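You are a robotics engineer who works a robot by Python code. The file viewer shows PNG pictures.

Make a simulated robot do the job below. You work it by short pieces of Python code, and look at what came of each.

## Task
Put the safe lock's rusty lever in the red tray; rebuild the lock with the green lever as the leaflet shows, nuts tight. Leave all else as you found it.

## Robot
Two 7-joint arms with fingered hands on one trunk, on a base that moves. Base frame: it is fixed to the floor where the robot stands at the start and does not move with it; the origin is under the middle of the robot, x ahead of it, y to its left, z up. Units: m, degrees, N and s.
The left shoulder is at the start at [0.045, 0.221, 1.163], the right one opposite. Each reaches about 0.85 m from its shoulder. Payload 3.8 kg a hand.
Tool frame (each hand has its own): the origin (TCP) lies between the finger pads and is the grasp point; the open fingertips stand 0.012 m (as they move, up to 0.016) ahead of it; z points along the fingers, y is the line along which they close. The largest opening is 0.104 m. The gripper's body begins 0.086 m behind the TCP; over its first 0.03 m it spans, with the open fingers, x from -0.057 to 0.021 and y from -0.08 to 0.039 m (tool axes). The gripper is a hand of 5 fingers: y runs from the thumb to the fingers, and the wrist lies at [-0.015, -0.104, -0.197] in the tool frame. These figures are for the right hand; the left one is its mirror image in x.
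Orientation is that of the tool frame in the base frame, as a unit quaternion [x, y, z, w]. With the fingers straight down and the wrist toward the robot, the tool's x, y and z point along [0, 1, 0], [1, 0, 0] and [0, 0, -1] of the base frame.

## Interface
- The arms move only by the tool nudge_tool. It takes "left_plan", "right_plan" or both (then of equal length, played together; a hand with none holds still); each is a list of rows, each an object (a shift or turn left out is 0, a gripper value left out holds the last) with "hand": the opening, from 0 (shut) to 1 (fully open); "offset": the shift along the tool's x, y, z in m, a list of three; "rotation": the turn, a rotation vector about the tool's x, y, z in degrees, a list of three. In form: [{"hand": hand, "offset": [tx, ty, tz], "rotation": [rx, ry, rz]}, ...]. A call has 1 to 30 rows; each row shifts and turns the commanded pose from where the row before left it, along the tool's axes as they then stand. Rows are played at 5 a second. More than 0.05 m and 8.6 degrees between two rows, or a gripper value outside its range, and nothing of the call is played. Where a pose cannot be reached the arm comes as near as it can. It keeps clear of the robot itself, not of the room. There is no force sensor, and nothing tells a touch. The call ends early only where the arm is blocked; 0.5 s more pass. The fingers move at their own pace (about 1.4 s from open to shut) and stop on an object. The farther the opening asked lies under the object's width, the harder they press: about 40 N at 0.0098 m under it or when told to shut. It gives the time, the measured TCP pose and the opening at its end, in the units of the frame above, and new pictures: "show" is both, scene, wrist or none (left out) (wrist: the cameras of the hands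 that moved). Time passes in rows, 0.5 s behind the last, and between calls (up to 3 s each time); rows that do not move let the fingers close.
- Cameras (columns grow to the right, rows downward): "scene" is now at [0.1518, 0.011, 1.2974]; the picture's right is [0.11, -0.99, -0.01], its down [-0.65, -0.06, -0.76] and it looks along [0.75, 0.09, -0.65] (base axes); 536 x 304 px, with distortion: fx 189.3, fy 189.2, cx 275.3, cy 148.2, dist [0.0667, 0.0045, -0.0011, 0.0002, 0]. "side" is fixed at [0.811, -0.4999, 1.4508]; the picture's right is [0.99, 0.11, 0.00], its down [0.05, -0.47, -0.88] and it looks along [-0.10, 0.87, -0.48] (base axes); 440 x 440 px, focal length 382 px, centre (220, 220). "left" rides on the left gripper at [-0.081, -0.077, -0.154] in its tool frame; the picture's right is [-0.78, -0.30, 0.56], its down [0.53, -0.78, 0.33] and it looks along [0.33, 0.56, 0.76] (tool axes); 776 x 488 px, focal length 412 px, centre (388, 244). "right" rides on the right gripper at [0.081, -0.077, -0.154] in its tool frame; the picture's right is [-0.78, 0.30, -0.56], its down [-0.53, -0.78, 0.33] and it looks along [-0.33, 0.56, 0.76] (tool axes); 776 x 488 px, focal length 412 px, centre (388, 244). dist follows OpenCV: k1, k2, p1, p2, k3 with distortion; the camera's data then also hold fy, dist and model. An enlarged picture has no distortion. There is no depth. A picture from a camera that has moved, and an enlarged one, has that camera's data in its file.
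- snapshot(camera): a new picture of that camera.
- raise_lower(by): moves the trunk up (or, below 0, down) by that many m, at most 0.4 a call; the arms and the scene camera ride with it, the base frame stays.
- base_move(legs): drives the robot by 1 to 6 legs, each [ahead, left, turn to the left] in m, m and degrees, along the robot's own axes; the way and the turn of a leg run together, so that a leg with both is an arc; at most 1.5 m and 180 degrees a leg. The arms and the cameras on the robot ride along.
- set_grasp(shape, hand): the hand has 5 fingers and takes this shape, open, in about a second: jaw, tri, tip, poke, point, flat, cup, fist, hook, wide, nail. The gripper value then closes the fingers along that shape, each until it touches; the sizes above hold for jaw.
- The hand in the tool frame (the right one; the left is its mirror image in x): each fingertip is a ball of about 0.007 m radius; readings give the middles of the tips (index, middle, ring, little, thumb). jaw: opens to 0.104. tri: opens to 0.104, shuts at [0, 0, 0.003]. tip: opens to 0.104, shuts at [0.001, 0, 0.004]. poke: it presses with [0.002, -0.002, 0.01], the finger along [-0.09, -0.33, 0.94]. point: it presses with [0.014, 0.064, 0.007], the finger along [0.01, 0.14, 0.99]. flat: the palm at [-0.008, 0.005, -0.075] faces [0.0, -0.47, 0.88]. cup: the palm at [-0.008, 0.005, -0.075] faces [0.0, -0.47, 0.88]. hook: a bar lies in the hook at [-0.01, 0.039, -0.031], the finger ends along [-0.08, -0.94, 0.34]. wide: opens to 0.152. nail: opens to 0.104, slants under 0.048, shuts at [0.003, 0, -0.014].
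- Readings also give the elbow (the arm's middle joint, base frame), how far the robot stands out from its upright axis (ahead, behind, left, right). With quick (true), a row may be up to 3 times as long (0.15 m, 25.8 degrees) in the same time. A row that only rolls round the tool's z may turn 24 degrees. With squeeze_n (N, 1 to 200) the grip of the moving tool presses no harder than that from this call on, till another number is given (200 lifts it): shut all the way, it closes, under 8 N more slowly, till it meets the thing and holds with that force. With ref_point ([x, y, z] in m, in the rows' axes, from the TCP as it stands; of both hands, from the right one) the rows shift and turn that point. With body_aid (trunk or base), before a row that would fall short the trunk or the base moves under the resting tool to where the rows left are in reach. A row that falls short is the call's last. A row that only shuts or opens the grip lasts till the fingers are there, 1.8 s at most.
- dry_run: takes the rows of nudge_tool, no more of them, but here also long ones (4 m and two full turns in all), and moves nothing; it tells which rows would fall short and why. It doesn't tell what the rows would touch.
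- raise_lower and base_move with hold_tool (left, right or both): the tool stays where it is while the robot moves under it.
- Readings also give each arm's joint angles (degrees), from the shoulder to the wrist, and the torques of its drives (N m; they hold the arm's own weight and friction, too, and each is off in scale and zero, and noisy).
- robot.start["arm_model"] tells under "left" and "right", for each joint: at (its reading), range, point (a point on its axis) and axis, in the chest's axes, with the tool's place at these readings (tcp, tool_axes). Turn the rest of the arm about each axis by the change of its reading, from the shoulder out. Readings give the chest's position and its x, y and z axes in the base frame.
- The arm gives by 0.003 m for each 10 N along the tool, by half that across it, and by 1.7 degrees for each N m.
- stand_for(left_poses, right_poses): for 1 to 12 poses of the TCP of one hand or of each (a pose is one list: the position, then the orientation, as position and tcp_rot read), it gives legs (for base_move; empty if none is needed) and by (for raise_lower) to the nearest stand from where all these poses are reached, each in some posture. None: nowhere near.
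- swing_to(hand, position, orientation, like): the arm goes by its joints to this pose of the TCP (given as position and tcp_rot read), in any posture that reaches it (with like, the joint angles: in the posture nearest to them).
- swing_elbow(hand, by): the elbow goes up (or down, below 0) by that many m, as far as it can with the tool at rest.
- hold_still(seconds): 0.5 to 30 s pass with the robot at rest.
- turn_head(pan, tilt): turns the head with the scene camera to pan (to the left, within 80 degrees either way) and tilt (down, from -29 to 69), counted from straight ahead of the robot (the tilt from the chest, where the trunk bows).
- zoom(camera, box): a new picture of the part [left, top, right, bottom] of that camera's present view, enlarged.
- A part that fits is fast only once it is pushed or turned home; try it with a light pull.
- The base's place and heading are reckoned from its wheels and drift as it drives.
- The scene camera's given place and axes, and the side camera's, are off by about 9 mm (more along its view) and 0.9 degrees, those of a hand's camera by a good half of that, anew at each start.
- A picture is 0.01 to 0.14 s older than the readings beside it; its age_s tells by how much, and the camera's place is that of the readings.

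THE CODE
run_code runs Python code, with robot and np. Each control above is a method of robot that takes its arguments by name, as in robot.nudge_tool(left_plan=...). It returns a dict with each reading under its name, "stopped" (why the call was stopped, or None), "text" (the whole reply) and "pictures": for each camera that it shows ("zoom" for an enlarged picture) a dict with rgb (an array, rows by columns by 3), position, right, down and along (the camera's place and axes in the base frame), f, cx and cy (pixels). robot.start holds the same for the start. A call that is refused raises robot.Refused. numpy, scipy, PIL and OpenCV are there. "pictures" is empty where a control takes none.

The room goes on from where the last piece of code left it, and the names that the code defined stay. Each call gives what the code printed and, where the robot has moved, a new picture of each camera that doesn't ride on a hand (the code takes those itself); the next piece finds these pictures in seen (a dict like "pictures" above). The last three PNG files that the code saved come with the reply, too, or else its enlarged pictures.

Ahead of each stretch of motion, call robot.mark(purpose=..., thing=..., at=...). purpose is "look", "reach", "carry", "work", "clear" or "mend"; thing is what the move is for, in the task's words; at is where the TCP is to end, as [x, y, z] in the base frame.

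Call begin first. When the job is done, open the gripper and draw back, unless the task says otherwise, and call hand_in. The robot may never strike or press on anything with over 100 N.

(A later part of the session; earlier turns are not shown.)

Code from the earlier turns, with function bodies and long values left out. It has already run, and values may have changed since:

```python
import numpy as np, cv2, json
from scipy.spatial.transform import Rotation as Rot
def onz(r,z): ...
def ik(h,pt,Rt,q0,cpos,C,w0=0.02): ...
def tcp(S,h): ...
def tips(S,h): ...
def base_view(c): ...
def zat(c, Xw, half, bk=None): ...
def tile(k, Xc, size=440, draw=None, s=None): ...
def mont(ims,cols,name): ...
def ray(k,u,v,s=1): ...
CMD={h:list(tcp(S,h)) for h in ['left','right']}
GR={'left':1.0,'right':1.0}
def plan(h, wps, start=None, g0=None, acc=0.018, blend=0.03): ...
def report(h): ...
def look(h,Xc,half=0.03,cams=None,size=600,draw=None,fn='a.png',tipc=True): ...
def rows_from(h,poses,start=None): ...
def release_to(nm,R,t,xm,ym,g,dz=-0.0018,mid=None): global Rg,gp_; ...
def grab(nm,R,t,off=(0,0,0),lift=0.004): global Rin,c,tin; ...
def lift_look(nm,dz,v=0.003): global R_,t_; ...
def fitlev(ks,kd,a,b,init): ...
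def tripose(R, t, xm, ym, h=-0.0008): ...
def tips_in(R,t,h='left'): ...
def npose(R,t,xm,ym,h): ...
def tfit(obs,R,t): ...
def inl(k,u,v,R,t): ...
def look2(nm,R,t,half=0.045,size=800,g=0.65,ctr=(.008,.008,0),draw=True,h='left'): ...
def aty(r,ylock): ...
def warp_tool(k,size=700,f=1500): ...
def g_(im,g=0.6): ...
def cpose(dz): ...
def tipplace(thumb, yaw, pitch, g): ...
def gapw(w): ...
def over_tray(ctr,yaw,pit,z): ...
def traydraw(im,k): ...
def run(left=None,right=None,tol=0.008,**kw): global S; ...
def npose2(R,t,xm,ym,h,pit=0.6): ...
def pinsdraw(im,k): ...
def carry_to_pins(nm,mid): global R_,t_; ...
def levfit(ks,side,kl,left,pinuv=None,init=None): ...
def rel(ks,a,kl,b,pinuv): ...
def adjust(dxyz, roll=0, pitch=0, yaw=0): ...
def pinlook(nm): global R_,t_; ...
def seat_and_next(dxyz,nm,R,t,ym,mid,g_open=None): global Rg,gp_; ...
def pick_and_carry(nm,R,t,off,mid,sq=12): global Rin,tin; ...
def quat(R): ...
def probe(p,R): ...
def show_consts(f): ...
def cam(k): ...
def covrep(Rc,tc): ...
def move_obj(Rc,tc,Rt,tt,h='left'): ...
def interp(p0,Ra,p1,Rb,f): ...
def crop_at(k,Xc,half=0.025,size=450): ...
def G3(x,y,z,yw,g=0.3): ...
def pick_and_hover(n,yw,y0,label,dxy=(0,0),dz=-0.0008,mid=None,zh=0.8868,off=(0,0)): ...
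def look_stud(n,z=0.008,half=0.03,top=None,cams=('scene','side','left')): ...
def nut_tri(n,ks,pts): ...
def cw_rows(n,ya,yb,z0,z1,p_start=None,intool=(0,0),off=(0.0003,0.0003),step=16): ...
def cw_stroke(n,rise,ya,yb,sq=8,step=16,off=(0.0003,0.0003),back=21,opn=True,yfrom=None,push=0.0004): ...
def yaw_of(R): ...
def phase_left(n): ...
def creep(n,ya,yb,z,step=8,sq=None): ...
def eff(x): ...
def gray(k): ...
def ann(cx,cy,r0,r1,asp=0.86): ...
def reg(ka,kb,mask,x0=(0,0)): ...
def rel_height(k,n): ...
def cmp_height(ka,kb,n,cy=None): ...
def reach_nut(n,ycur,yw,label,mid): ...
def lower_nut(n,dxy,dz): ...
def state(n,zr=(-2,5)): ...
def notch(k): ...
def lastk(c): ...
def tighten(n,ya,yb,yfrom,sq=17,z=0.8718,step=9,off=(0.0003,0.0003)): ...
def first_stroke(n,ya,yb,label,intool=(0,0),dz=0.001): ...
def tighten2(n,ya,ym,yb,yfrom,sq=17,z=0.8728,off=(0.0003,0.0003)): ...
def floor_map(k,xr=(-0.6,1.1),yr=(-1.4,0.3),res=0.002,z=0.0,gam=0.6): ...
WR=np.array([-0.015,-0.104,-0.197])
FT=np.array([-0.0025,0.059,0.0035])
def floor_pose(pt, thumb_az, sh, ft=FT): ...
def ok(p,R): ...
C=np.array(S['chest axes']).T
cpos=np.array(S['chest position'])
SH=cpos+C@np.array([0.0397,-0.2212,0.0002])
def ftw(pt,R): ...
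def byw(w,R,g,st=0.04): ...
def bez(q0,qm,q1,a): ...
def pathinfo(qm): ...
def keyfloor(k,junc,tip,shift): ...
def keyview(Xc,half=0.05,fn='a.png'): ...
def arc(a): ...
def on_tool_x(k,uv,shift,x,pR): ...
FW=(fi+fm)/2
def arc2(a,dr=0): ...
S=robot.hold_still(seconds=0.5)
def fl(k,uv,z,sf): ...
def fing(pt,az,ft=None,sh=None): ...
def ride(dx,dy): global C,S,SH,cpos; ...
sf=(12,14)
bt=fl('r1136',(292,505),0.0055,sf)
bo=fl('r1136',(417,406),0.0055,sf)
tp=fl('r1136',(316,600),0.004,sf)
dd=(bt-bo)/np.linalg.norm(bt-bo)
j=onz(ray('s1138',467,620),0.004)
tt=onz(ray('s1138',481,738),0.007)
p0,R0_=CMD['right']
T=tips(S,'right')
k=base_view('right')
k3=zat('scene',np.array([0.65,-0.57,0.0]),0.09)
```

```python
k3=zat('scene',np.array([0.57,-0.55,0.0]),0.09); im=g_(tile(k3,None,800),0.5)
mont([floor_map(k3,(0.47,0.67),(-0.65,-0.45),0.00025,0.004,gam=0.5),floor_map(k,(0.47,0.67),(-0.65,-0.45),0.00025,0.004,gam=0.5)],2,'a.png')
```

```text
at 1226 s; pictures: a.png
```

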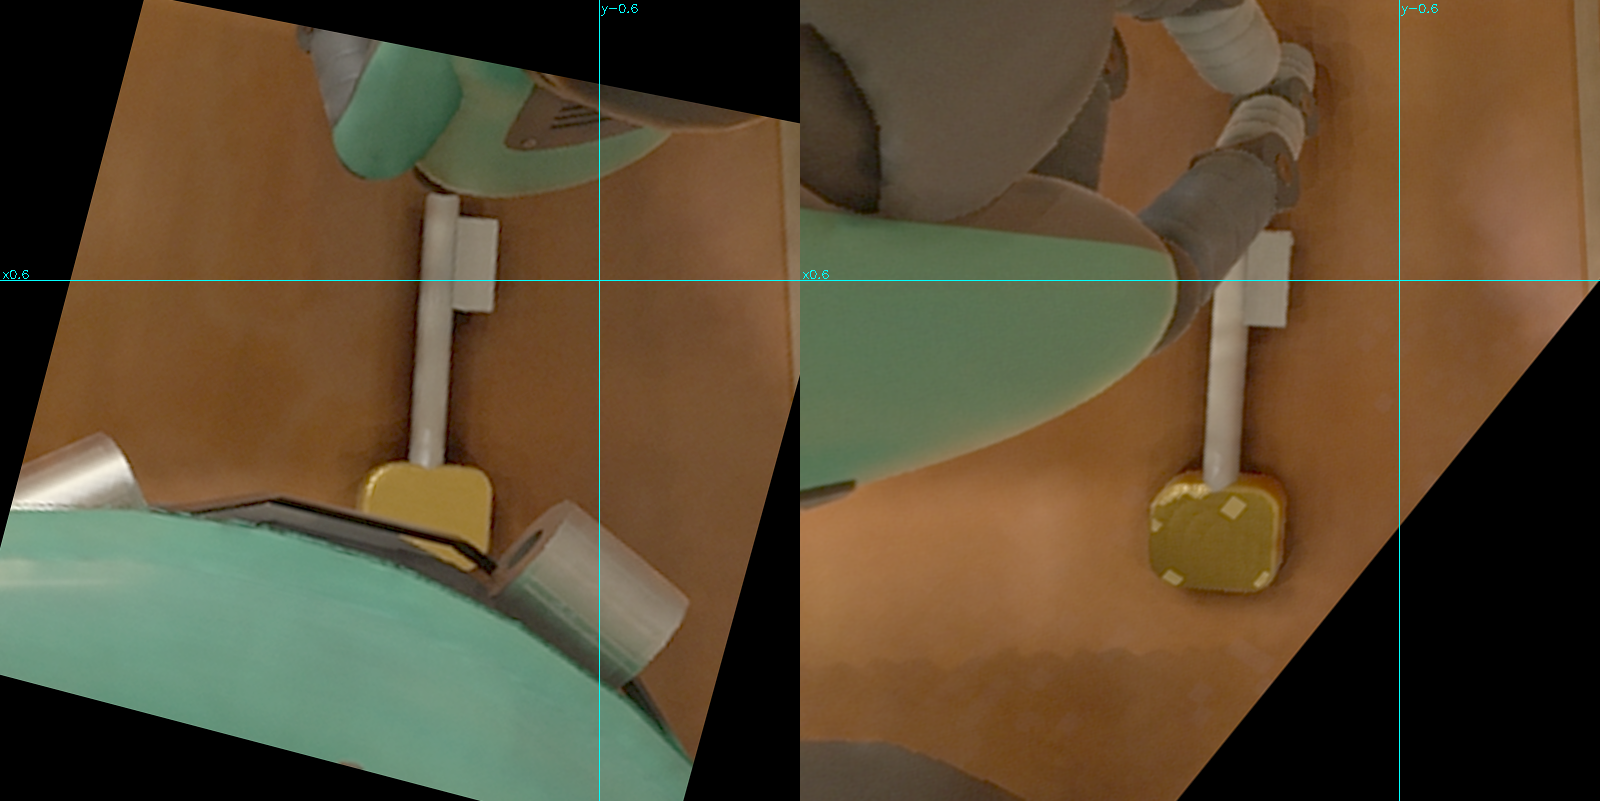

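```python
p,R=CMD['right']; p=p.copy(); R=R.copy(); f0=tips(S,'right')[0]
def at_f(pt): return p+(np.array(pt)-f0)
rows=plan('right',[(at_f((0.648,-0.573,0.024)),R,0.104,0.008),(at_f((0.59,-0.572,0.024)),R,0.104,0.018),(at_f((0.5815,-0.572,0.017)),R,0.104,0.006)],blend=0.006)
r=robot.dry_run(right_plan=rows_from('right',rows+[(at_f((0.5815,-0.572,0.010)),R,1.0)])); print(r['text'][:200].split('\n')[0]); assert 'every row' in r['text']
run(right=rows,tol=0.012)
T=tips(S,'right'); print(np.round(T[0],4)); k,k2,T=keyview(np.array([T[0][0],T[0][1]+0.005,0.005]),half=0.06)
```

```text
every row is in reach
right t=1227.9 cmd=[ 0.6233 -0.5499  0.0593] err_mm=[ 0.2 -0.1  0.4] err_deg=[ 0.08 -0.07  0.03] w=0.0 q=[14.5, 0.0, 17.9, 41.4, 16.2, -20.7, 157.4] tq=[-0.36, 1.93, 1.55, 3.11, -0.23, 0.02, 0.12] stopped=None
[ 0.5818 -0.572   0.0173]
[[0.0137, 0.0619, 0.0002], [-0.0098, -0.0072, -0.057]] [0.0179, 0.0318, -0.0268]
mid along, across, z [0.0737 0.0927 0.0618] row [ 0.0222 -0.0138 -0.089 ]
at 1228 s; pictures: scene, side, a.png
```

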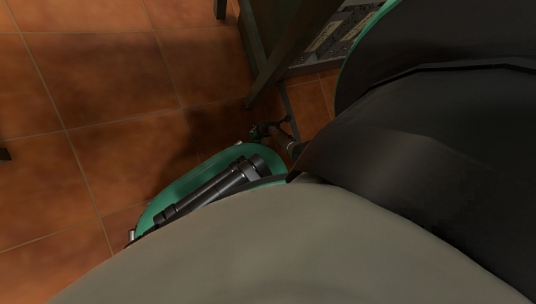

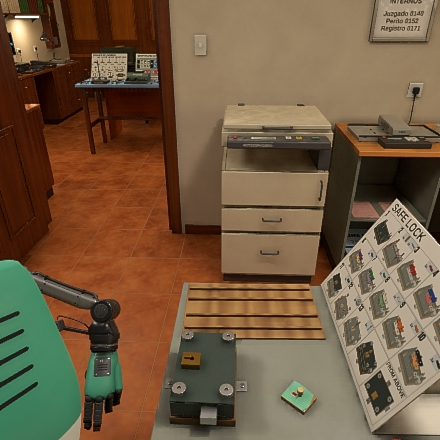

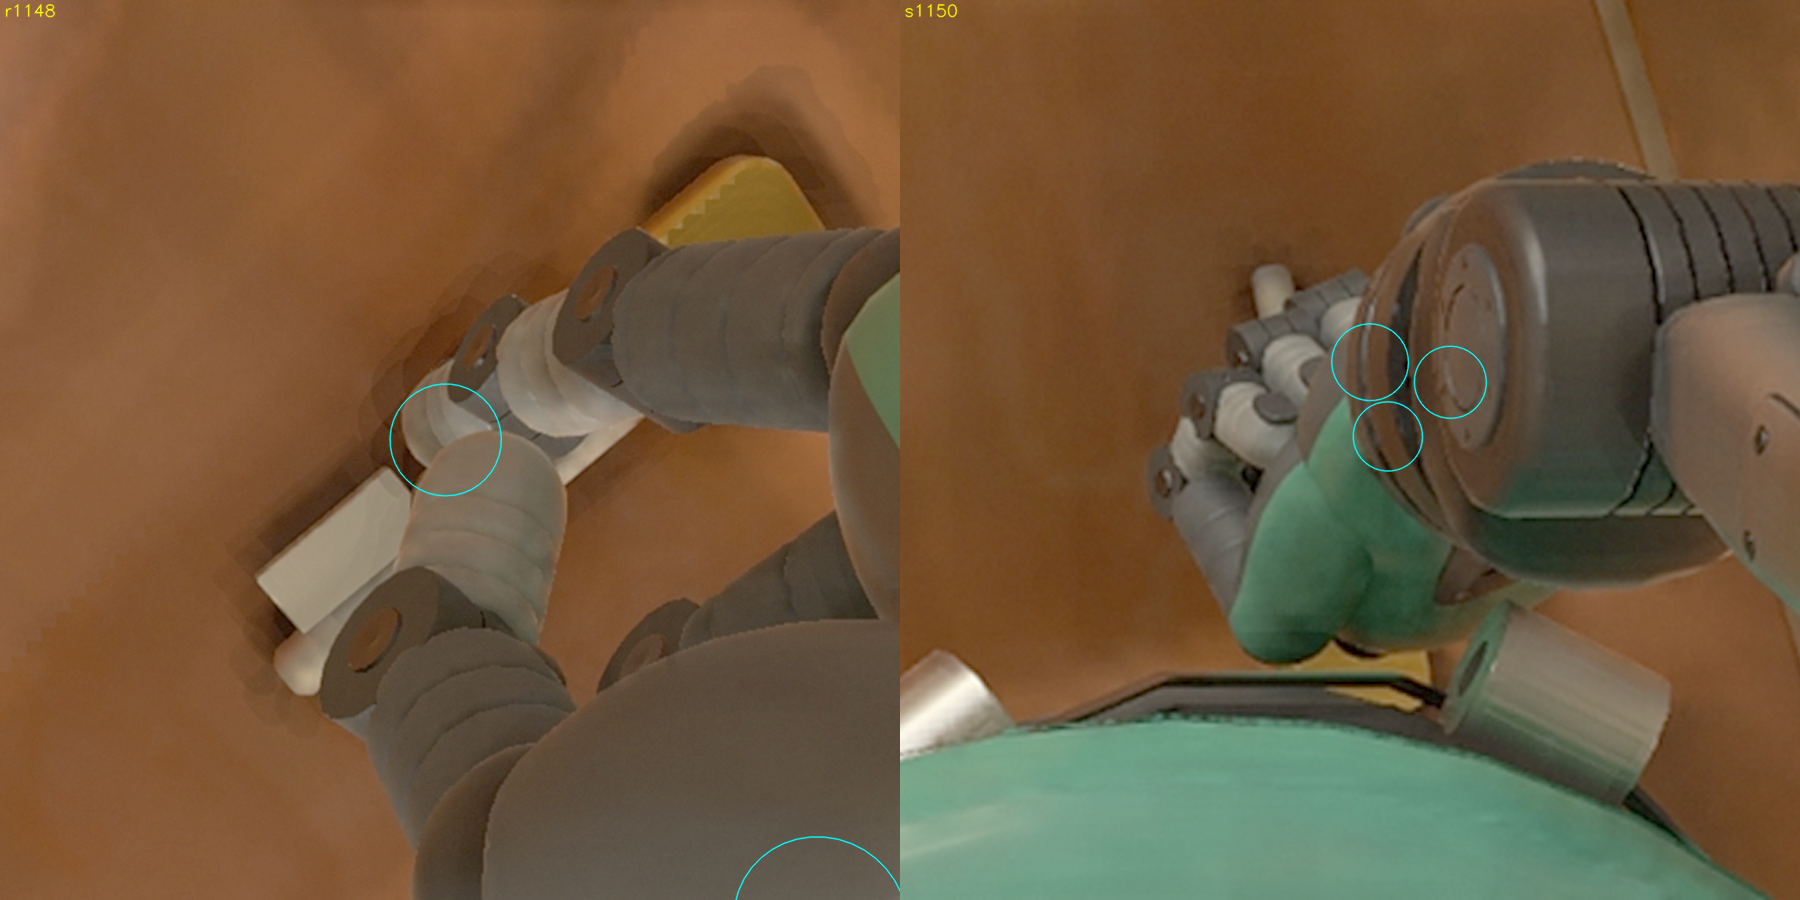

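```python
sf=(10,-20); bo=fl('r1148',(387,467),0.0055,sf); bt=fl('r1148',(256,578),0.0055,sf); dd=(bt-bo)/np.linalg.norm(bt-bo); nn=np.array([-dd[1],dd[0],0])
print('az',np.degrees(np.arctan2(dd[1],dd[0])),'finger rel outer corner',(T[0]-bo)@dd,(T[0]-bo)@nn)
p,R=CMD['right']; p=p.copy(); f0=T[0].copy()
lat=float(np.clip(0.0022-(T[0]-bo)@nn,-0.003,0.003)); s0=f0+lat*nn; s0[2]=0.0103
pts=[s0+[0,0,0.004],s0+[0,0,0.001],s0]+[s0+np.array([0.036,-0.003,0])*a for a in (0.1,0.25,0.45,0.65,0.85,1.0)]
run(right=[(at_f(x),R,1.0) for x in pts],tol=0.012)
T=tips(S,'right'); print(np.round(T[0],4)); k,k2,T=keyview(np.array([T[0][0],T[0][1]+0.005,0.005]),half=0.07)
```

```text
az -3.2406020482875904 finger rel outer corner -0.0104322947675076 -0.0024637898413359554
right t=1229.9 cmd=[ 0.6594 -0.5499  0.0523] err_mm=[-0.6  0.   1.2] err_deg=[0.07 0.08 0.03] w=0.0 q=[22.4, 2.4, 18.1, 32.2, 17.1, -19.9, 156.1] tq=[1.03, 3.25, 1.51, 2.64, -0.08, 0.16, 0.1] stopped=None
[ 0.6165 -0.5721  0.0111]
[[0.0138, 0.0624, 0.0], [-0.0098, -0.0072, -0.057]] [0.0179, 0.0318, -0.0268]
mid along, across, z [0.0837 0.1263 0.0556] row [ 0.0222 -0.0145 -0.0891]
at 1230 s; pictures: scene, side, a.png
```

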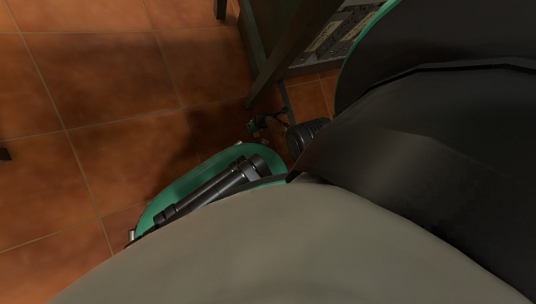

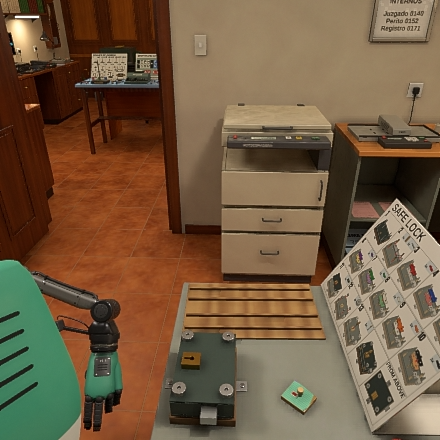

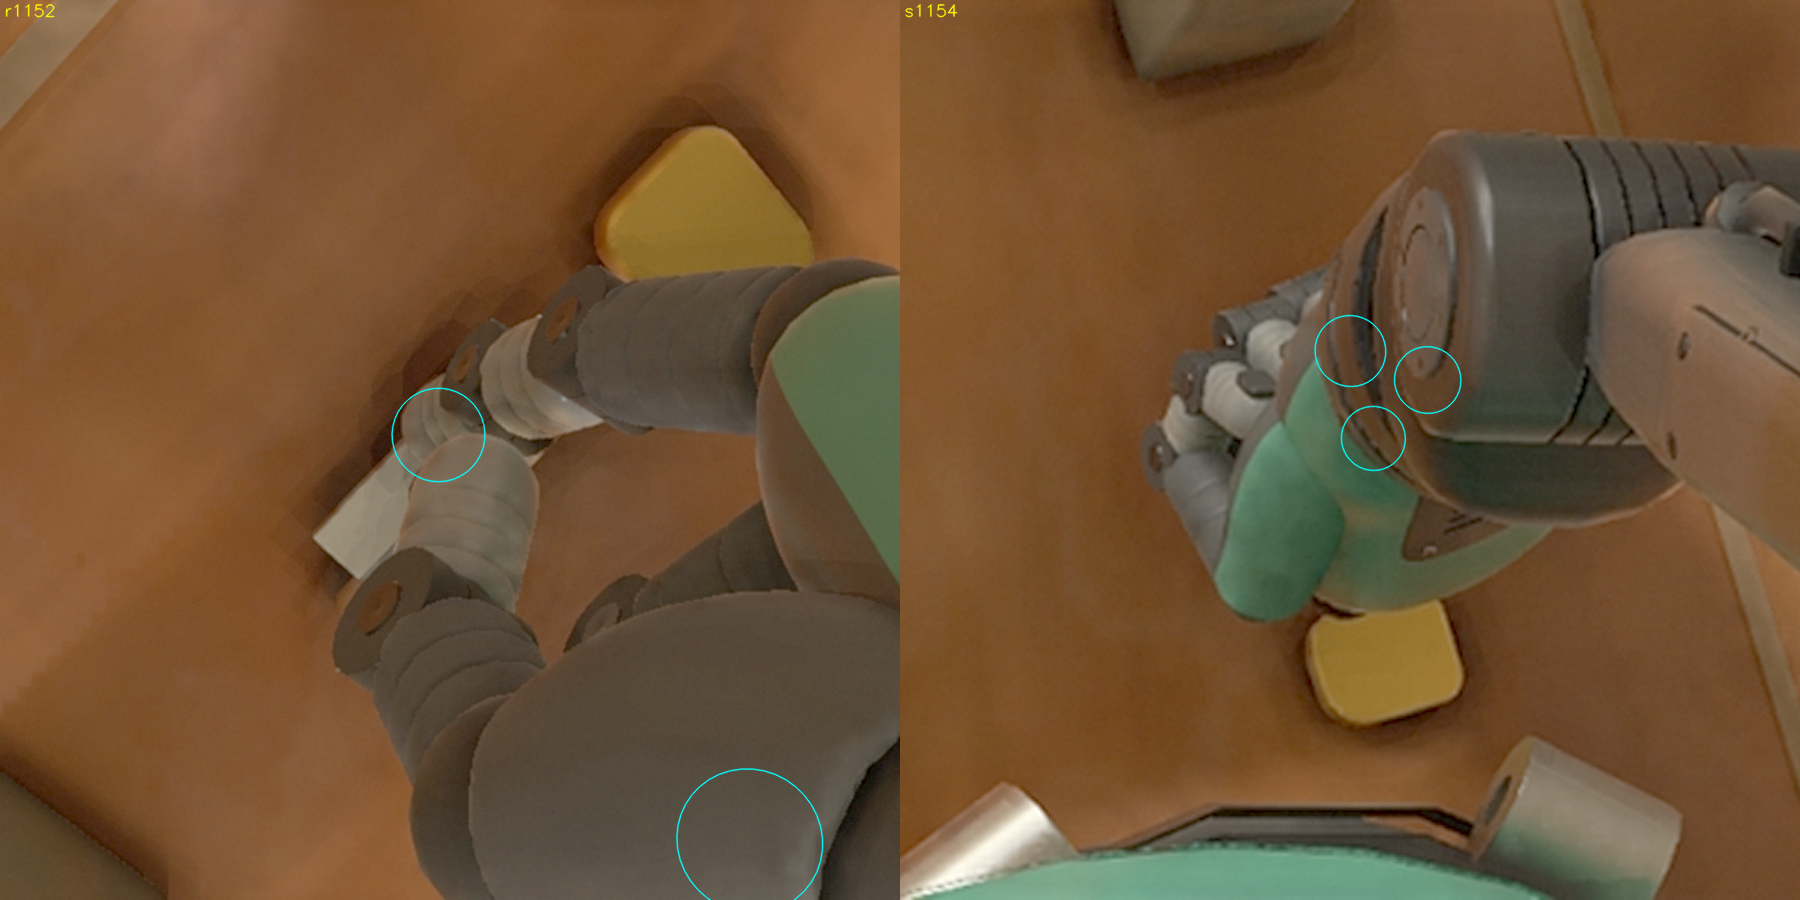

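```python
p,R=CMD['right']; p=p.copy()
rows=[(p+np.array([0.042,-0.011,-0.0012])*a,R,1.0) for a in (0.08,0.22,0.4,0.58,0.76,0.9,1.0)]
r=robot.dry_run(right_plan=rows_from('right',rows)); print(r['text'][:200].split('\n')[0]); assert 'every row' in r['text']
run(right=rows,tol=0.012)
T=tips(S,'right'); print(np.round(T[0],4))
k=base_view('right'); k3=zat('scene',np.array([0.65,-0.57,0.0]),0.09); tile(k3,None,800)
mont([floor_map(kk,(0.55,0.77),(-0.68,-0.46),0.00025,0.002,gam=0.5) for kk in (k,k3)],2,'a.png')
```

```text
every row is in reach
right t=1232.0 cmd=[ 0.7014 -0.5609  0.0511] err_mm=[-0.4 -1.9  1. ] err_deg=[0.07 0.08 0.03] w=0.0 q=[34.3, 8.6, 10.0, 14.3, 30.9, -15.5, 149.5] tq=[2.51, 3.49, 1.64, 2.49, -0.13, 0.22, 0.03] stopped=None
[ 0.6587 -0.585   0.0097]
at 1232 s; pictures: scene, side, a.png
```

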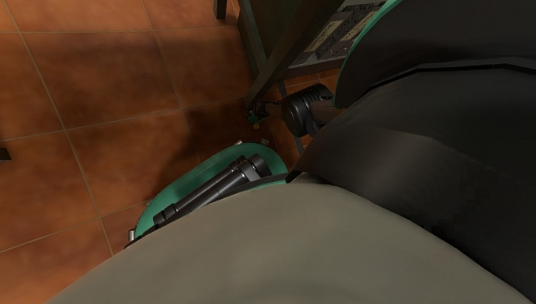

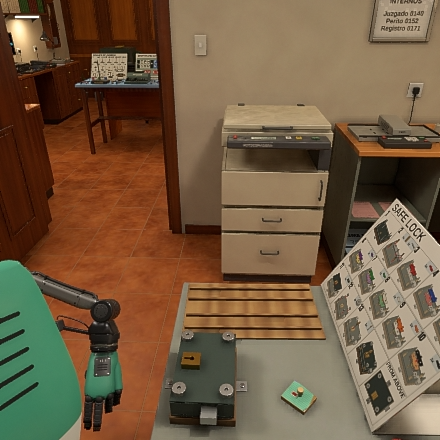

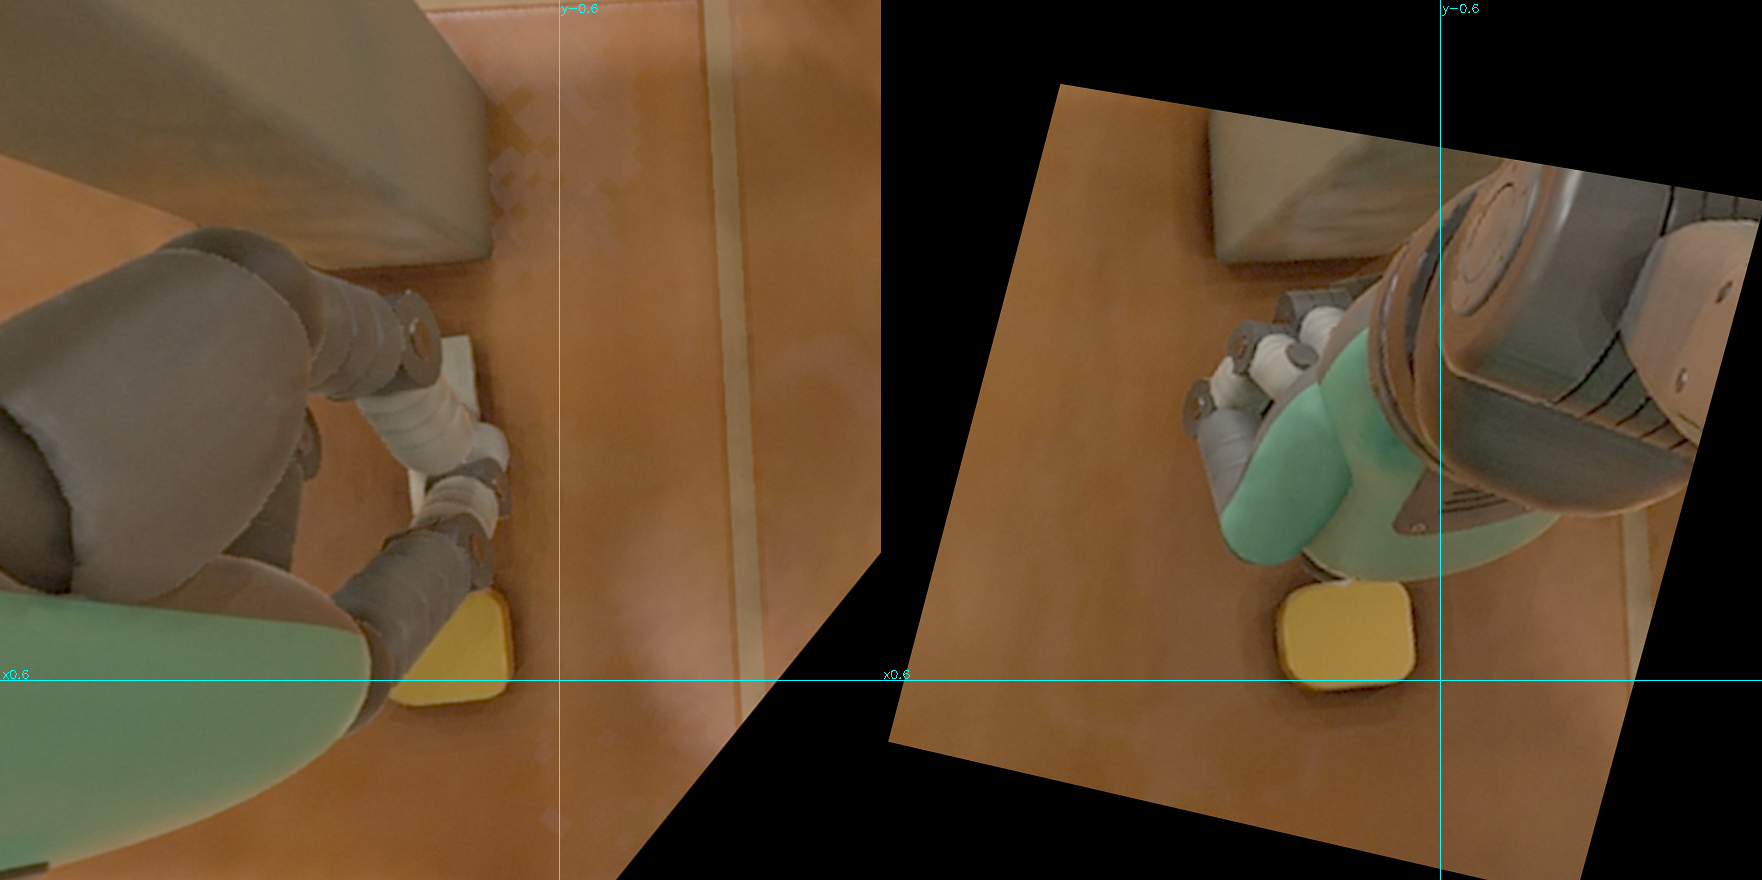

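```python
p,R=CMD['right']; p=p.copy(); R=R.copy(); f0=tips(S,'right')[0]
pm,Rm=tcp(S,'right'); e=pm-p; eR=Rm@R.T; print(e)
UA=4.5; ud=np.array([np.cos(np.radians(UA)),np.sin(np.radians(UA)),0]); un=np.array([-ud[1],ud[0],0]); ez=np.array([0,0,1.0])
FT2=np.array([-0.0003,0.059,0.0035])
def Rpiv(pitch,roll=0.0):
    a=np.radians(pitch); z=ud*np.sin(a)-ez*np.cos(a); y=-ud*np.cos(a)-ez*np.sin(a); x=np.cross(y,z)
    return Rot.from_rotvec(ud*np.radians(roll)).as_matrix()@np.array([x,y,z]).T
print('x axis',Rpiv(46)[:,0])
ptH=np.array([0.587,-0.578,0.035])
for pit in (42,46):
    R1=Rpiv(pit); pz=np.array([0.590,-0.578,0.010])-R1@FT2; print(pit,'reach left',0.621-np.linalg.norm(pz+R1@WR-SH),'thumb',np.round(pz+R1@[0,-0.06,0.002],3))
R1=Rpiv(46); p1=ptH-R1@FT2
rows=plan('right',[(p+[-0.008,-0.002,0.018],R,0.104,0.009),(p1,R1,0.104,0.02)],blend=0.008)
r=robot.dry_run(right_plan=rows_from('right',rows+[(p1-[0,0,0.026],R1,1.0)])); print(r['text'][:200].split('\n')[0]); assert 'every row' in r['text']
run(right=rows,tol=0.012)
S=robot.set_grasp(shape='tri',hand='right'); GR['right']=1.0
S=robot.hold_still(seconds=0.5); report('right')
T=tips(S,'right'); print(np.round(T,4)); k,k2,T=keyview(np.array([0.64,-0.573,0.01]),half=0.085)
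```

```text
[-0.0004 -0.0019  0.001 ]
x axis [ 0.0785 -0.9969  0.    ]
42 reach left 0.009669296990739151 thumb [ 0.677 -0.571  0.091]
46 reach left 0.010128873338446809 thumb [ 0.671 -0.572  0.097]
every row is in reach
right t=1233.9 cmd=[ 0.6254 -0.5753  0.0799] err_mm=[ 0.6 -1.4  0.4] err_deg=[-0.2  -0.06 -0.09] w=0.0 q=[8.0, -0.2, 18.4, 51.9, 18.5, -22.0, 162.6] tq=[-1.34, 2.78, 1.89, 2.93, -0.01, 0.33, 0.11] stopped=None
right t=1235.3 cmd=[ 0.6254 -0.5753  0.0799] err_mm=[ 0.6 -1.5 -0.1] err_deg=[-0.23 -0.1  -0.02] w=0.1015 q=[8.1, -0.2, 18.4, 51.6, 18.5, -21.8, 162.5] tq=[-1.24, 2.4, 1.79, 3.37, -0.12, 0.22, 0.11] stopped=None
[[ 0.589  -0.5896  0.0363]
 [ 0.5869 -0.5703  0.0342]
 [ 0.5886 -0.5543  0.1238]
 [ 0.5851 -0.544   0.128 ]
 [ 0.6684 -0.5732  0.1208]]
[[0.0097, 0.0576, 0.0029], [-0.0097, 0.0595, 0.0039]] [-0.0001, -0.059, 0.0022]
mid along, across, z [0.0941 0.0895 0.0353] row [ 0.0191 -0.0035  0.0021]
at 1235 s; pictures: scene, side, a.png
```

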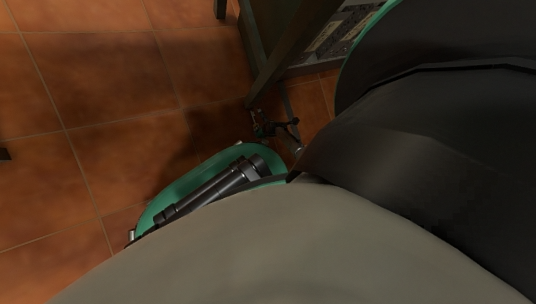

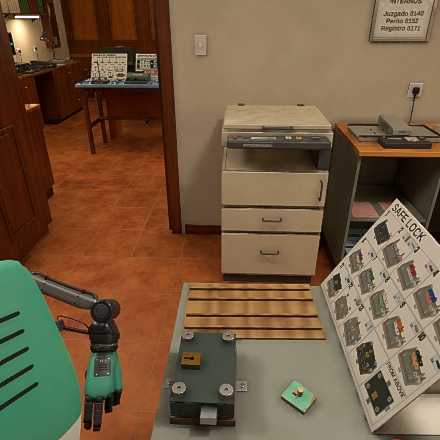

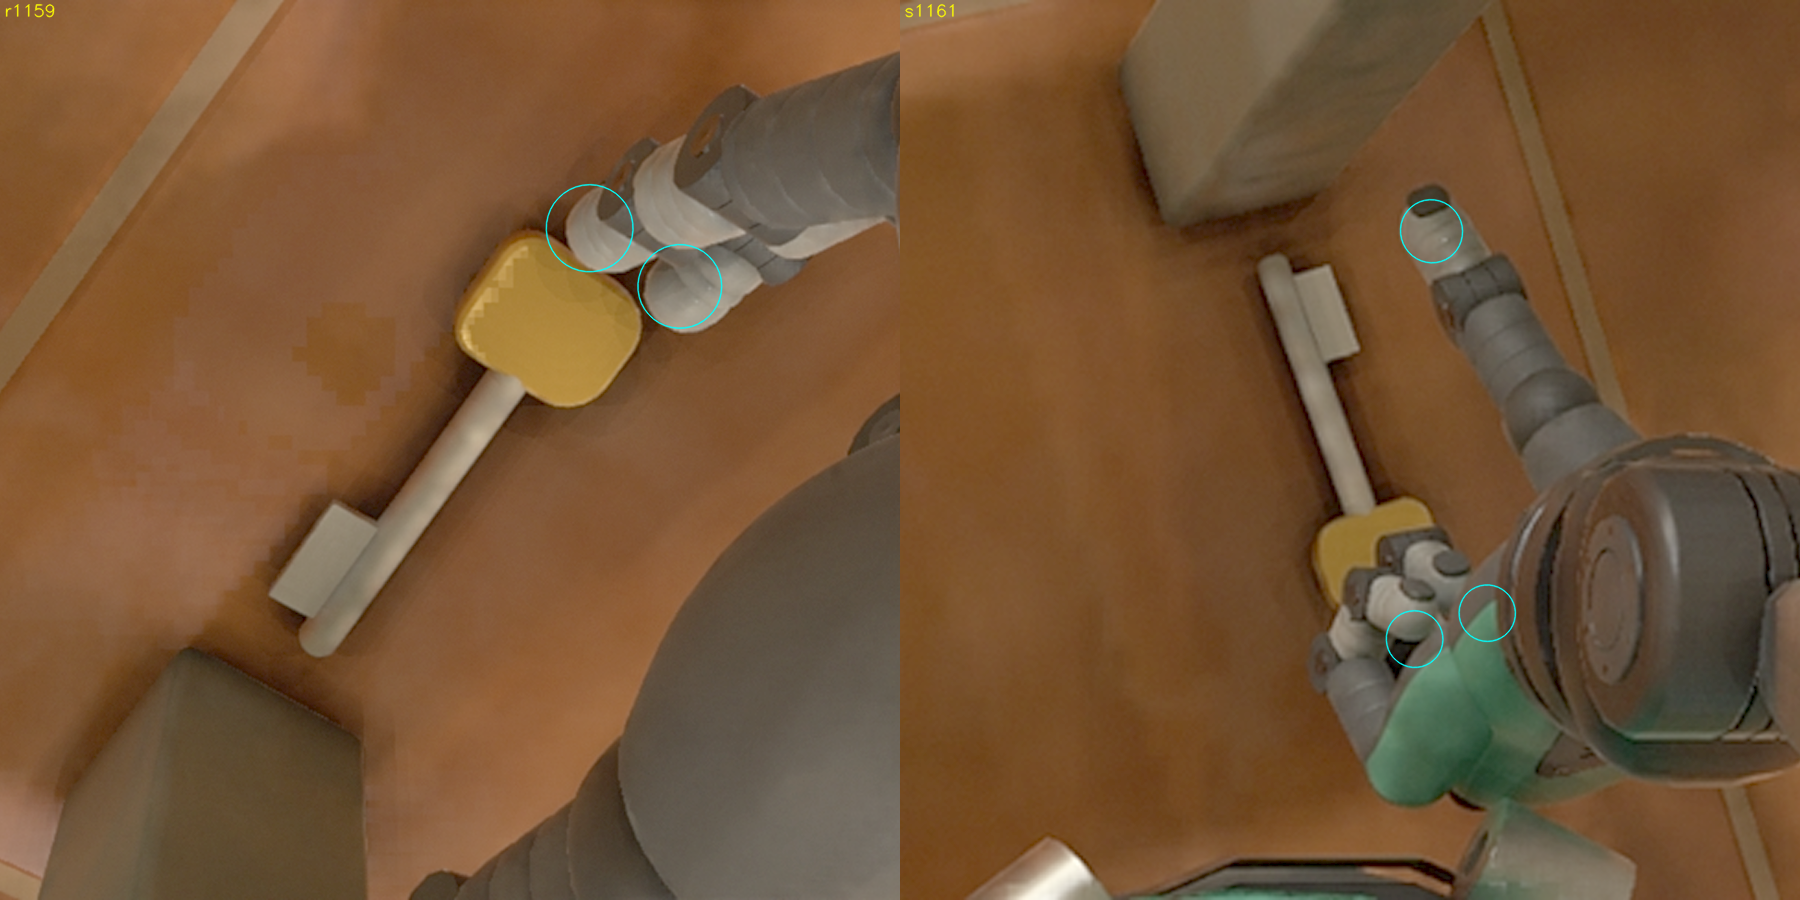

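```python
KJ=np.array([0.6235,-0.5745,0.004]); kd=ud.copy(); kn=un.copy()
k,k2,T=keyview(np.array([0.645,-0.575,0.01]),0.075)
print(k,k2,T)
kr=look('right') if False else None
print(S['text'])
```

```text
[[0.0097, 0.0576, 0.0029], [-0.0097, 0.0595, 0.0039]] [-0.0001, -0.059, 0.0022]
mid along, across, z [-0.0359 -0.0027  0.0353] row [ 0.0006 -0.0194  0.0021]
r1163 s1165 [[ 0.589  -0.5896  0.0363]
 [ 0.5869 -0.5703  0.0342]
 [ 0.5886 -0.5543  0.1238]
 [ 0.5851 -0.544   0.128 ]
 [ 0.6684 -0.5732  0.1208]]
time: 1235.3
left_position: [0.472, 0.0056, 0.6815]
left_tcp_rot: [0.982, 0.168, -0.09, 0.015]
left_gripper_width: 0.0492
left_shape: tri
left_fingertips: [[-0.0091, 0.0315, 0.004], [0.0072, 0.0314, 0.0044], [0.0253, -0.0084, -0.0549], [0.0359, -0.0076, -0.0616], [0.0007, -0.0324, 0.0028]]
left_joint angles: [83.5, 119.0, -59.0, 143.7, 138.0, -69.6, -71.7]
left_joint torques: [2.57, 4.89, 6.27, -1.85, 0.78, 0.1, 0.16]
left_elbow: [0.1666, 0.1346, 0.9511]
right_position: [0.626, -0.5768, 0.0798]
right_tcp_rot: [0.676, -0.624, 0.267, -0.286]
right_gripper_width: 0.1015
right_shape: tri
right_fingertips: [[0.0097, 0.0576, 0.0029], [-0.0097, 0.0595, 0.0039], [-0.0252, -0.0071, -0.0562], [-0.0357, -0.0083, -0.0611], [-0.0001, -0.059, 0.0022]]
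right_joint angles: [8.1, -0.2, 18.4, 51.6, 18.5, -21.8, 162.5]
right_joint torques: [-1.24, 2.4, 1.79, 3.37, -0.12, 0.22, 0.11]
right_elbow: [0.4178, -0.5377, 0.5904]
trunk travel left (down, up): [0.0, 0.456]
robot x, y, heading: [0.274, -0.3467, 20.4]
stands out: [0.409, 0.392, 0.562, 0.359]
chest position: [0.3854, -0.3038, 0.8907]
chest axes: [[0.8057, 0.2975, -0.5122], [-0.3464, 0.9381, -0.0001], [0.4804, 0.1775, 0.8589]]
head pan, tilt: [-40.1, 61.9]
at 1235 s; pictures: a.png
```

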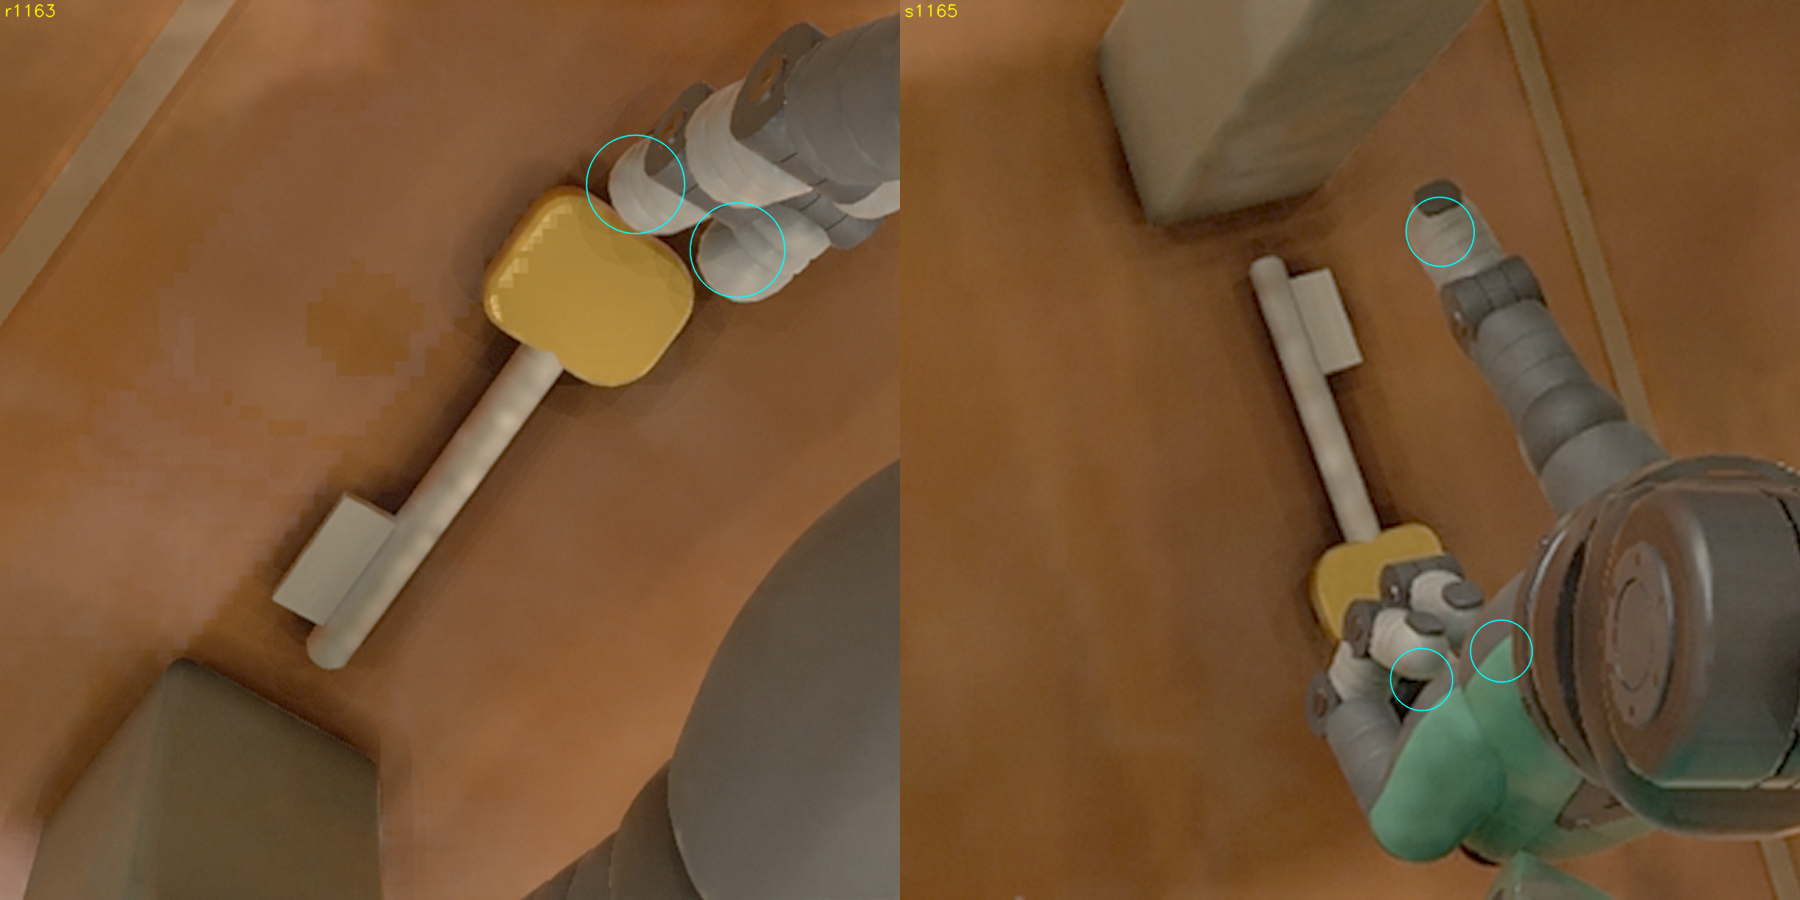

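```python
sf=(14,4)
a,b,d=keyfloor('r1163',(543,360),(318,665),sf)
print('bow top',fl('r1163',(636,222),0.006,sf),'bow L',fl('r1163',(505,243),0.005,sf),'bow R',fl('r1163',(675,348),0.005,sf))
l1=fl('r1163',(178,657),0.0,sf); l2=fl('r1163',(377,765),0.0,sf); print(l1,l2)
a2,b2,d2=keyfloor('s1165',(460,535),(365,257),(0,0))
print(fl('s1165',(252,224),0,(0,0)),fl('s1165',(422,190),0,(0,0)))
# without shift
a3,b3,d3=keyfloor('r1163',(543,360),(318,665),(0,0))
print((T[0]+T[1])/2)
```

```text
junction [ 0.6255 -0.5734  0.004 ] tip [ 0.6941 -0.5671  0.004 ] len 0.0689 az 5.2
bow top [ 0.5971 -0.5778  0.006 ] bow L [ 0.6136 -0.592   0.005 ] bow R [ 0.6096 -0.5573  0.005 ]
[ 0.7089 -0.5863  0.    ] [ 0.7067 -0.5437  0.    ]
junction [ 0.6253 -0.5735  0.004 ] tip [ 0.6927 -0.5683  0.004 ] len 0.0676 az 4.5
[ 0.7058 -0.5453  0.    ] [ 0.7064 -0.5869  0.    ]
junction [ 0.6245 -0.571   0.004 ] tip [ 0.6933 -0.5646  0.004 ] len 0.0691 az 5.3
[ 0.588  -0.58    0.0353]
at 1235 s; pictures: none, as the robot has not moved
```

```python
az=5.0; ud=np.array([np.cos(np.radians(az)),np.sin(np.radians(az)),0]); un=np.array([-ud[1],ud[0],0]); kd=ud.copy(); kn=un.copy()
KJ=np.array([0.6254,-0.5734,0.004])
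PV=KJ+ud*(0.0685+0.0125-0.004); print('PV',PV)
FTm=np.array([0,0.0585,0.0034])
def Rlev(pitch,row=np.array([0.0194,-0.0019,-0.001]),f=1.0):
    # turn the tool so that the row of the two fingertips lies level and across the key
    R=Rpiv(pitch); r=row/np.linalg.norm(row); ax=np.cross(r,[1,0,0]); 
    return R@Rot.from_rotvec(ax*f).as_matrix()
q=np.array(S['right_joint angles'],float)
for f in (0,0.5,1.0):
    q=np.array(S['right_joint angles'],float)
    print('f',f)
    for th,pit,r in [(0,44,0.115),(0,44,0.096),(10,48,0.095),(20,52,0.095),(40,60,0.095),(60,64,0.095),(55,38,0.08)]:
        R=Rlev(pit,f=f); t=np.radians(th+3.7)
        m=PV-ud*r*np.cos(t)+ez*r*np.sin(t); p=m-R@FTm
        q,e=ik('right',p,R,q,cpos,C); wr=p+R@WR
        print(th,pit,np.round(m,4),np.round(q,1),round(e,2),'reach',round(np.linalg.norm(wr-SH),4),'thumb',np.round(p+R@np.array([0,-0.059,0.002]),3),'row',np.round(np.array([ud,un,ez])@R@np.array([0.0194,-0.0019,-0.001]),4))
```

```text
PV [ 0.7021 -0.5667  0.004 ]
f 0
0 44 [ 0.5878 -0.5767  0.0114] [ 16.9   3.1  16.1  35.2  23.3 -16.8 158.7] 0.01 reach 0.6094 thumb [ 0.671 -0.569  0.094] row [ 0.0007 -0.0194  0.002 ]
0 44 [ 0.6067 -0.575   0.0102] [ 20.3   4.   16.1  31.9  23.  -17.  158.8] 0.0 reach 0.6129 thumb [ 0.69  -0.568  0.093] row [ 0.0007 -0.0194  0.002 ]
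10 48 [ 0.6102 -0.5747  0.0265] [ 12.8   1.8  16.8  44.3  22.5 -17.7 159.5] 0.0 reach 0.5972 thumb [ 0.687 -0.568  0.115] row [ 0.0005 -0.0194  0.0021]
20 52 [ 0.6155 -0.5743  0.0422] [  7.7   0.8  16.1  52.   24.2 -16.2 159.1] 0.0 reach 0.5838 thumb [ 0.686 -0.568  0.136] row [ 0.0004 -0.0194  0.0021]
40 60 [ 0.6337 -0.5727  0.0696] [  1.2   1.6  12.4  60.7  28.6 -10.2 159.5] 0.0 reach 0.5657 thumb [ 0.691 -0.568  0.172] row [ 0.0001 -0.0194  0.0021]
60 64 [ 0.6602 -0.5704  0.0892] [ -0.3   1.5  12.6  65.6  28.8  -9.5 159.6] 0.0 reach 0.5541 thumb [ 0.71  -0.566  0.195] row [-0.0001 -0.0194  0.0021]
55 38 [ 0.6607 -0.5703  0.0724] [ 15.4   1.2  19.8  59.2   9.1 -44.4 170. ] 0.01 reach 0.5689 thumb [ 0.752 -0.562  0.146] row [ 0.0009 -0.0194  0.002 ]
f 0.5
0 44 [ 0.5878 -0.5767  0.0114] [ 17.    4.8  14.9  34.1  36.6 -18.  149. ] 0.03 reach 0.6106 thumb [ 0.671 -0.575  0.094] row [ 0.0003 -0.0195  0.001 ]
0 44 [ 0.6067 -0.575   0.0102] [ 20.5   5.7  14.8  30.6  36.4 -18.1 148.9] 0.0 reach 0.6141 thumb [ 0.69  -0.573  0.093] row [ 0.0003 -0.0195  0.001 ]
10 48 [ 0.6102 -0.5747  0.0265] [ 12.8   3.5  16.   43.4  34.9 -18.9 150.5] 0.01 reach 0.5984 thumb [ 0.688 -0.574  0.115] row [ 0.0003 -0.0195  0.001 ]
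20 52 [ 0.6155 -0.5743  0.0422] [  7.5   2.7  15.4  51.4  37.2 -17.4 149.7] 0.0 reach 0.5851 thumb [ 0.687 -0.574  0.135] row [ 0.0002 -0.0195  0.0011]
40 60 [ 0.6337 -0.5727  0.0696] [  0.7   4.8   9.7  60.1  45.1 -10.6 148.8] 0.01 reach 0.567 thumb [ 0.692 -0.573  0.172] row [ 0.     -0.0195  0.0011]
60 64 [ 0.6602 -0.5704  0.0892] [ -0.9   4.9  10.   65.   45.4  -9.8 148.9] 0.0 reach 0.5555 thumb [ 0.711 -0.572  0.195] row [-0.     -0.0195  0.0011]
55 38 [ 0.6607 -0.5703  0.0724] [ 14.6   4.9  16.2  58.6  17.1 -44.4 170. ] 0.02 reach 0.5703 thumb [ 0.753 -0.568  0.146] row [ 0.0004 -0.0195  0.001 ]
f 1.0
0 44 [ 0.5878 -0.5767  0.0114] [ 18.1   5.   19.4  32.   46.4 -20.6 136.5] 0.05 reach 0.6128 thumb [ 0.672 -0.581  0.093] row [ 0.     -0.0195  0.    ]
0 44 [ 0.6067 -0.575   0.0102] [ 21.7   6.1  19.2  28.1  46.3 -20.5 136.3] 0.0 reach 0.6163 thumb [ 0.691 -0.579  0.092] row [ 0.     -0.0195  0.    ]
10 48 [ 0.6102 -0.5747  0.0265] [ 13.6   3.4  20.1  42.   44.8 -21.6 138.6] 0.01 reach 0.6006 thumb [ 0.688 -0.579  0.114] row [ 0.     -0.0195  0.    ]
20 52 [ 0.6155 -0.5743  0.0422] [  8.4   2.1  19.8  50.1  48.1 -20.7 136.6] 0.0 reach 0.5873 thumb [ 0.687 -0.58   0.135] row [ 0.     -0.0195  0.    ]
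40 60 [ 0.6337 -0.5727  0.0696] [  1.7   2.3  16.5  59.1  62.2 -15.9 127. ] 0.02 reach 0.5693 thumb [ 0.692 -0.579  0.171] row [ 0.     -0.0195  0.    ]
60 64 [ 0.6602 -0.5704  0.0892] [  0.1   2.3  16.4  64.1  64.2 -15.3 126.1] 0.0 reach 0.5578 thumb [ 0.711 -0.577  0.195] row [-0.     -0.0195  0.    ]
55 38 [ 0.6607 -0.5703  0.0724] [ 14.6   6.4  16.3  57.5  23.3 -44.7 167.1] 0.02 reach 0.5725 thumb [ 0.753 -0.574  0.145] row [ 0.     -0.0195  0.    ]
at 1235 s; pictures: none, as the robot has not moved
```

```python
OFF=np.array([-0.0005,0.0012,0.0])
def fpose(r,z,pit,f=0.8,ft=FTm,side=0.0):
    R=Rlev(pit,f=f); m=PV-ud*r+un*side; m[2]=z
    return m-R@ft+OFF,R
p1,R1=fpose(0.1185,0.020,44); p2,R2=fpose(0.1175,0.0107,44); p3,R3=fpose(0.101,0.0107,44)
robot.mark(purpose='mend',thing='key on the floor',at=[float(x) for x in p3])
rows=plan('right',[(p1,R1,None,0.01),(p2,R2,None,0.004),(p3,R3,None,0.004)],blend=0.002)
print(len(rows))
run(right=rows)
k,k2,T=keyview(np.array([0.655,-0.572,0.005]),0.075); print(k,k2,np.round(T[:2],4),(PV-(T[0]+T[1])/2)@ud)
```

```text
10
right t=1238.1 cmd=[ 0.6409 -0.5755  0.0536] err_mm=[ 0.5 -0.9 -0.6] err_deg=[-0.01 -0.11 -0.1 ] w=0.1014 q=[19.4, 7.2, 11.1, 31.1, 44.4, -18.6, 146.3] tq=[0.42, 4.18, 1.78, 1.67, -0.09, 0.21, 0.1] stopped=None
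[[0.0097, 0.0576, 0.0029], [-0.0097, 0.0595, 0.0039]] [-0.0001, -0.059, 0.0022]
mid along, across, z [-0.0239  0.0004  0.01  ] row [ 0.0001 -0.0195  0.0004]
r1167 s1169 [[ 0.6024 -0.5848  0.0102]
 [ 0.6006 -0.5654  0.0098]] 0.10092401054840439
at 1238 s; pictures: scene, side, a.png
```

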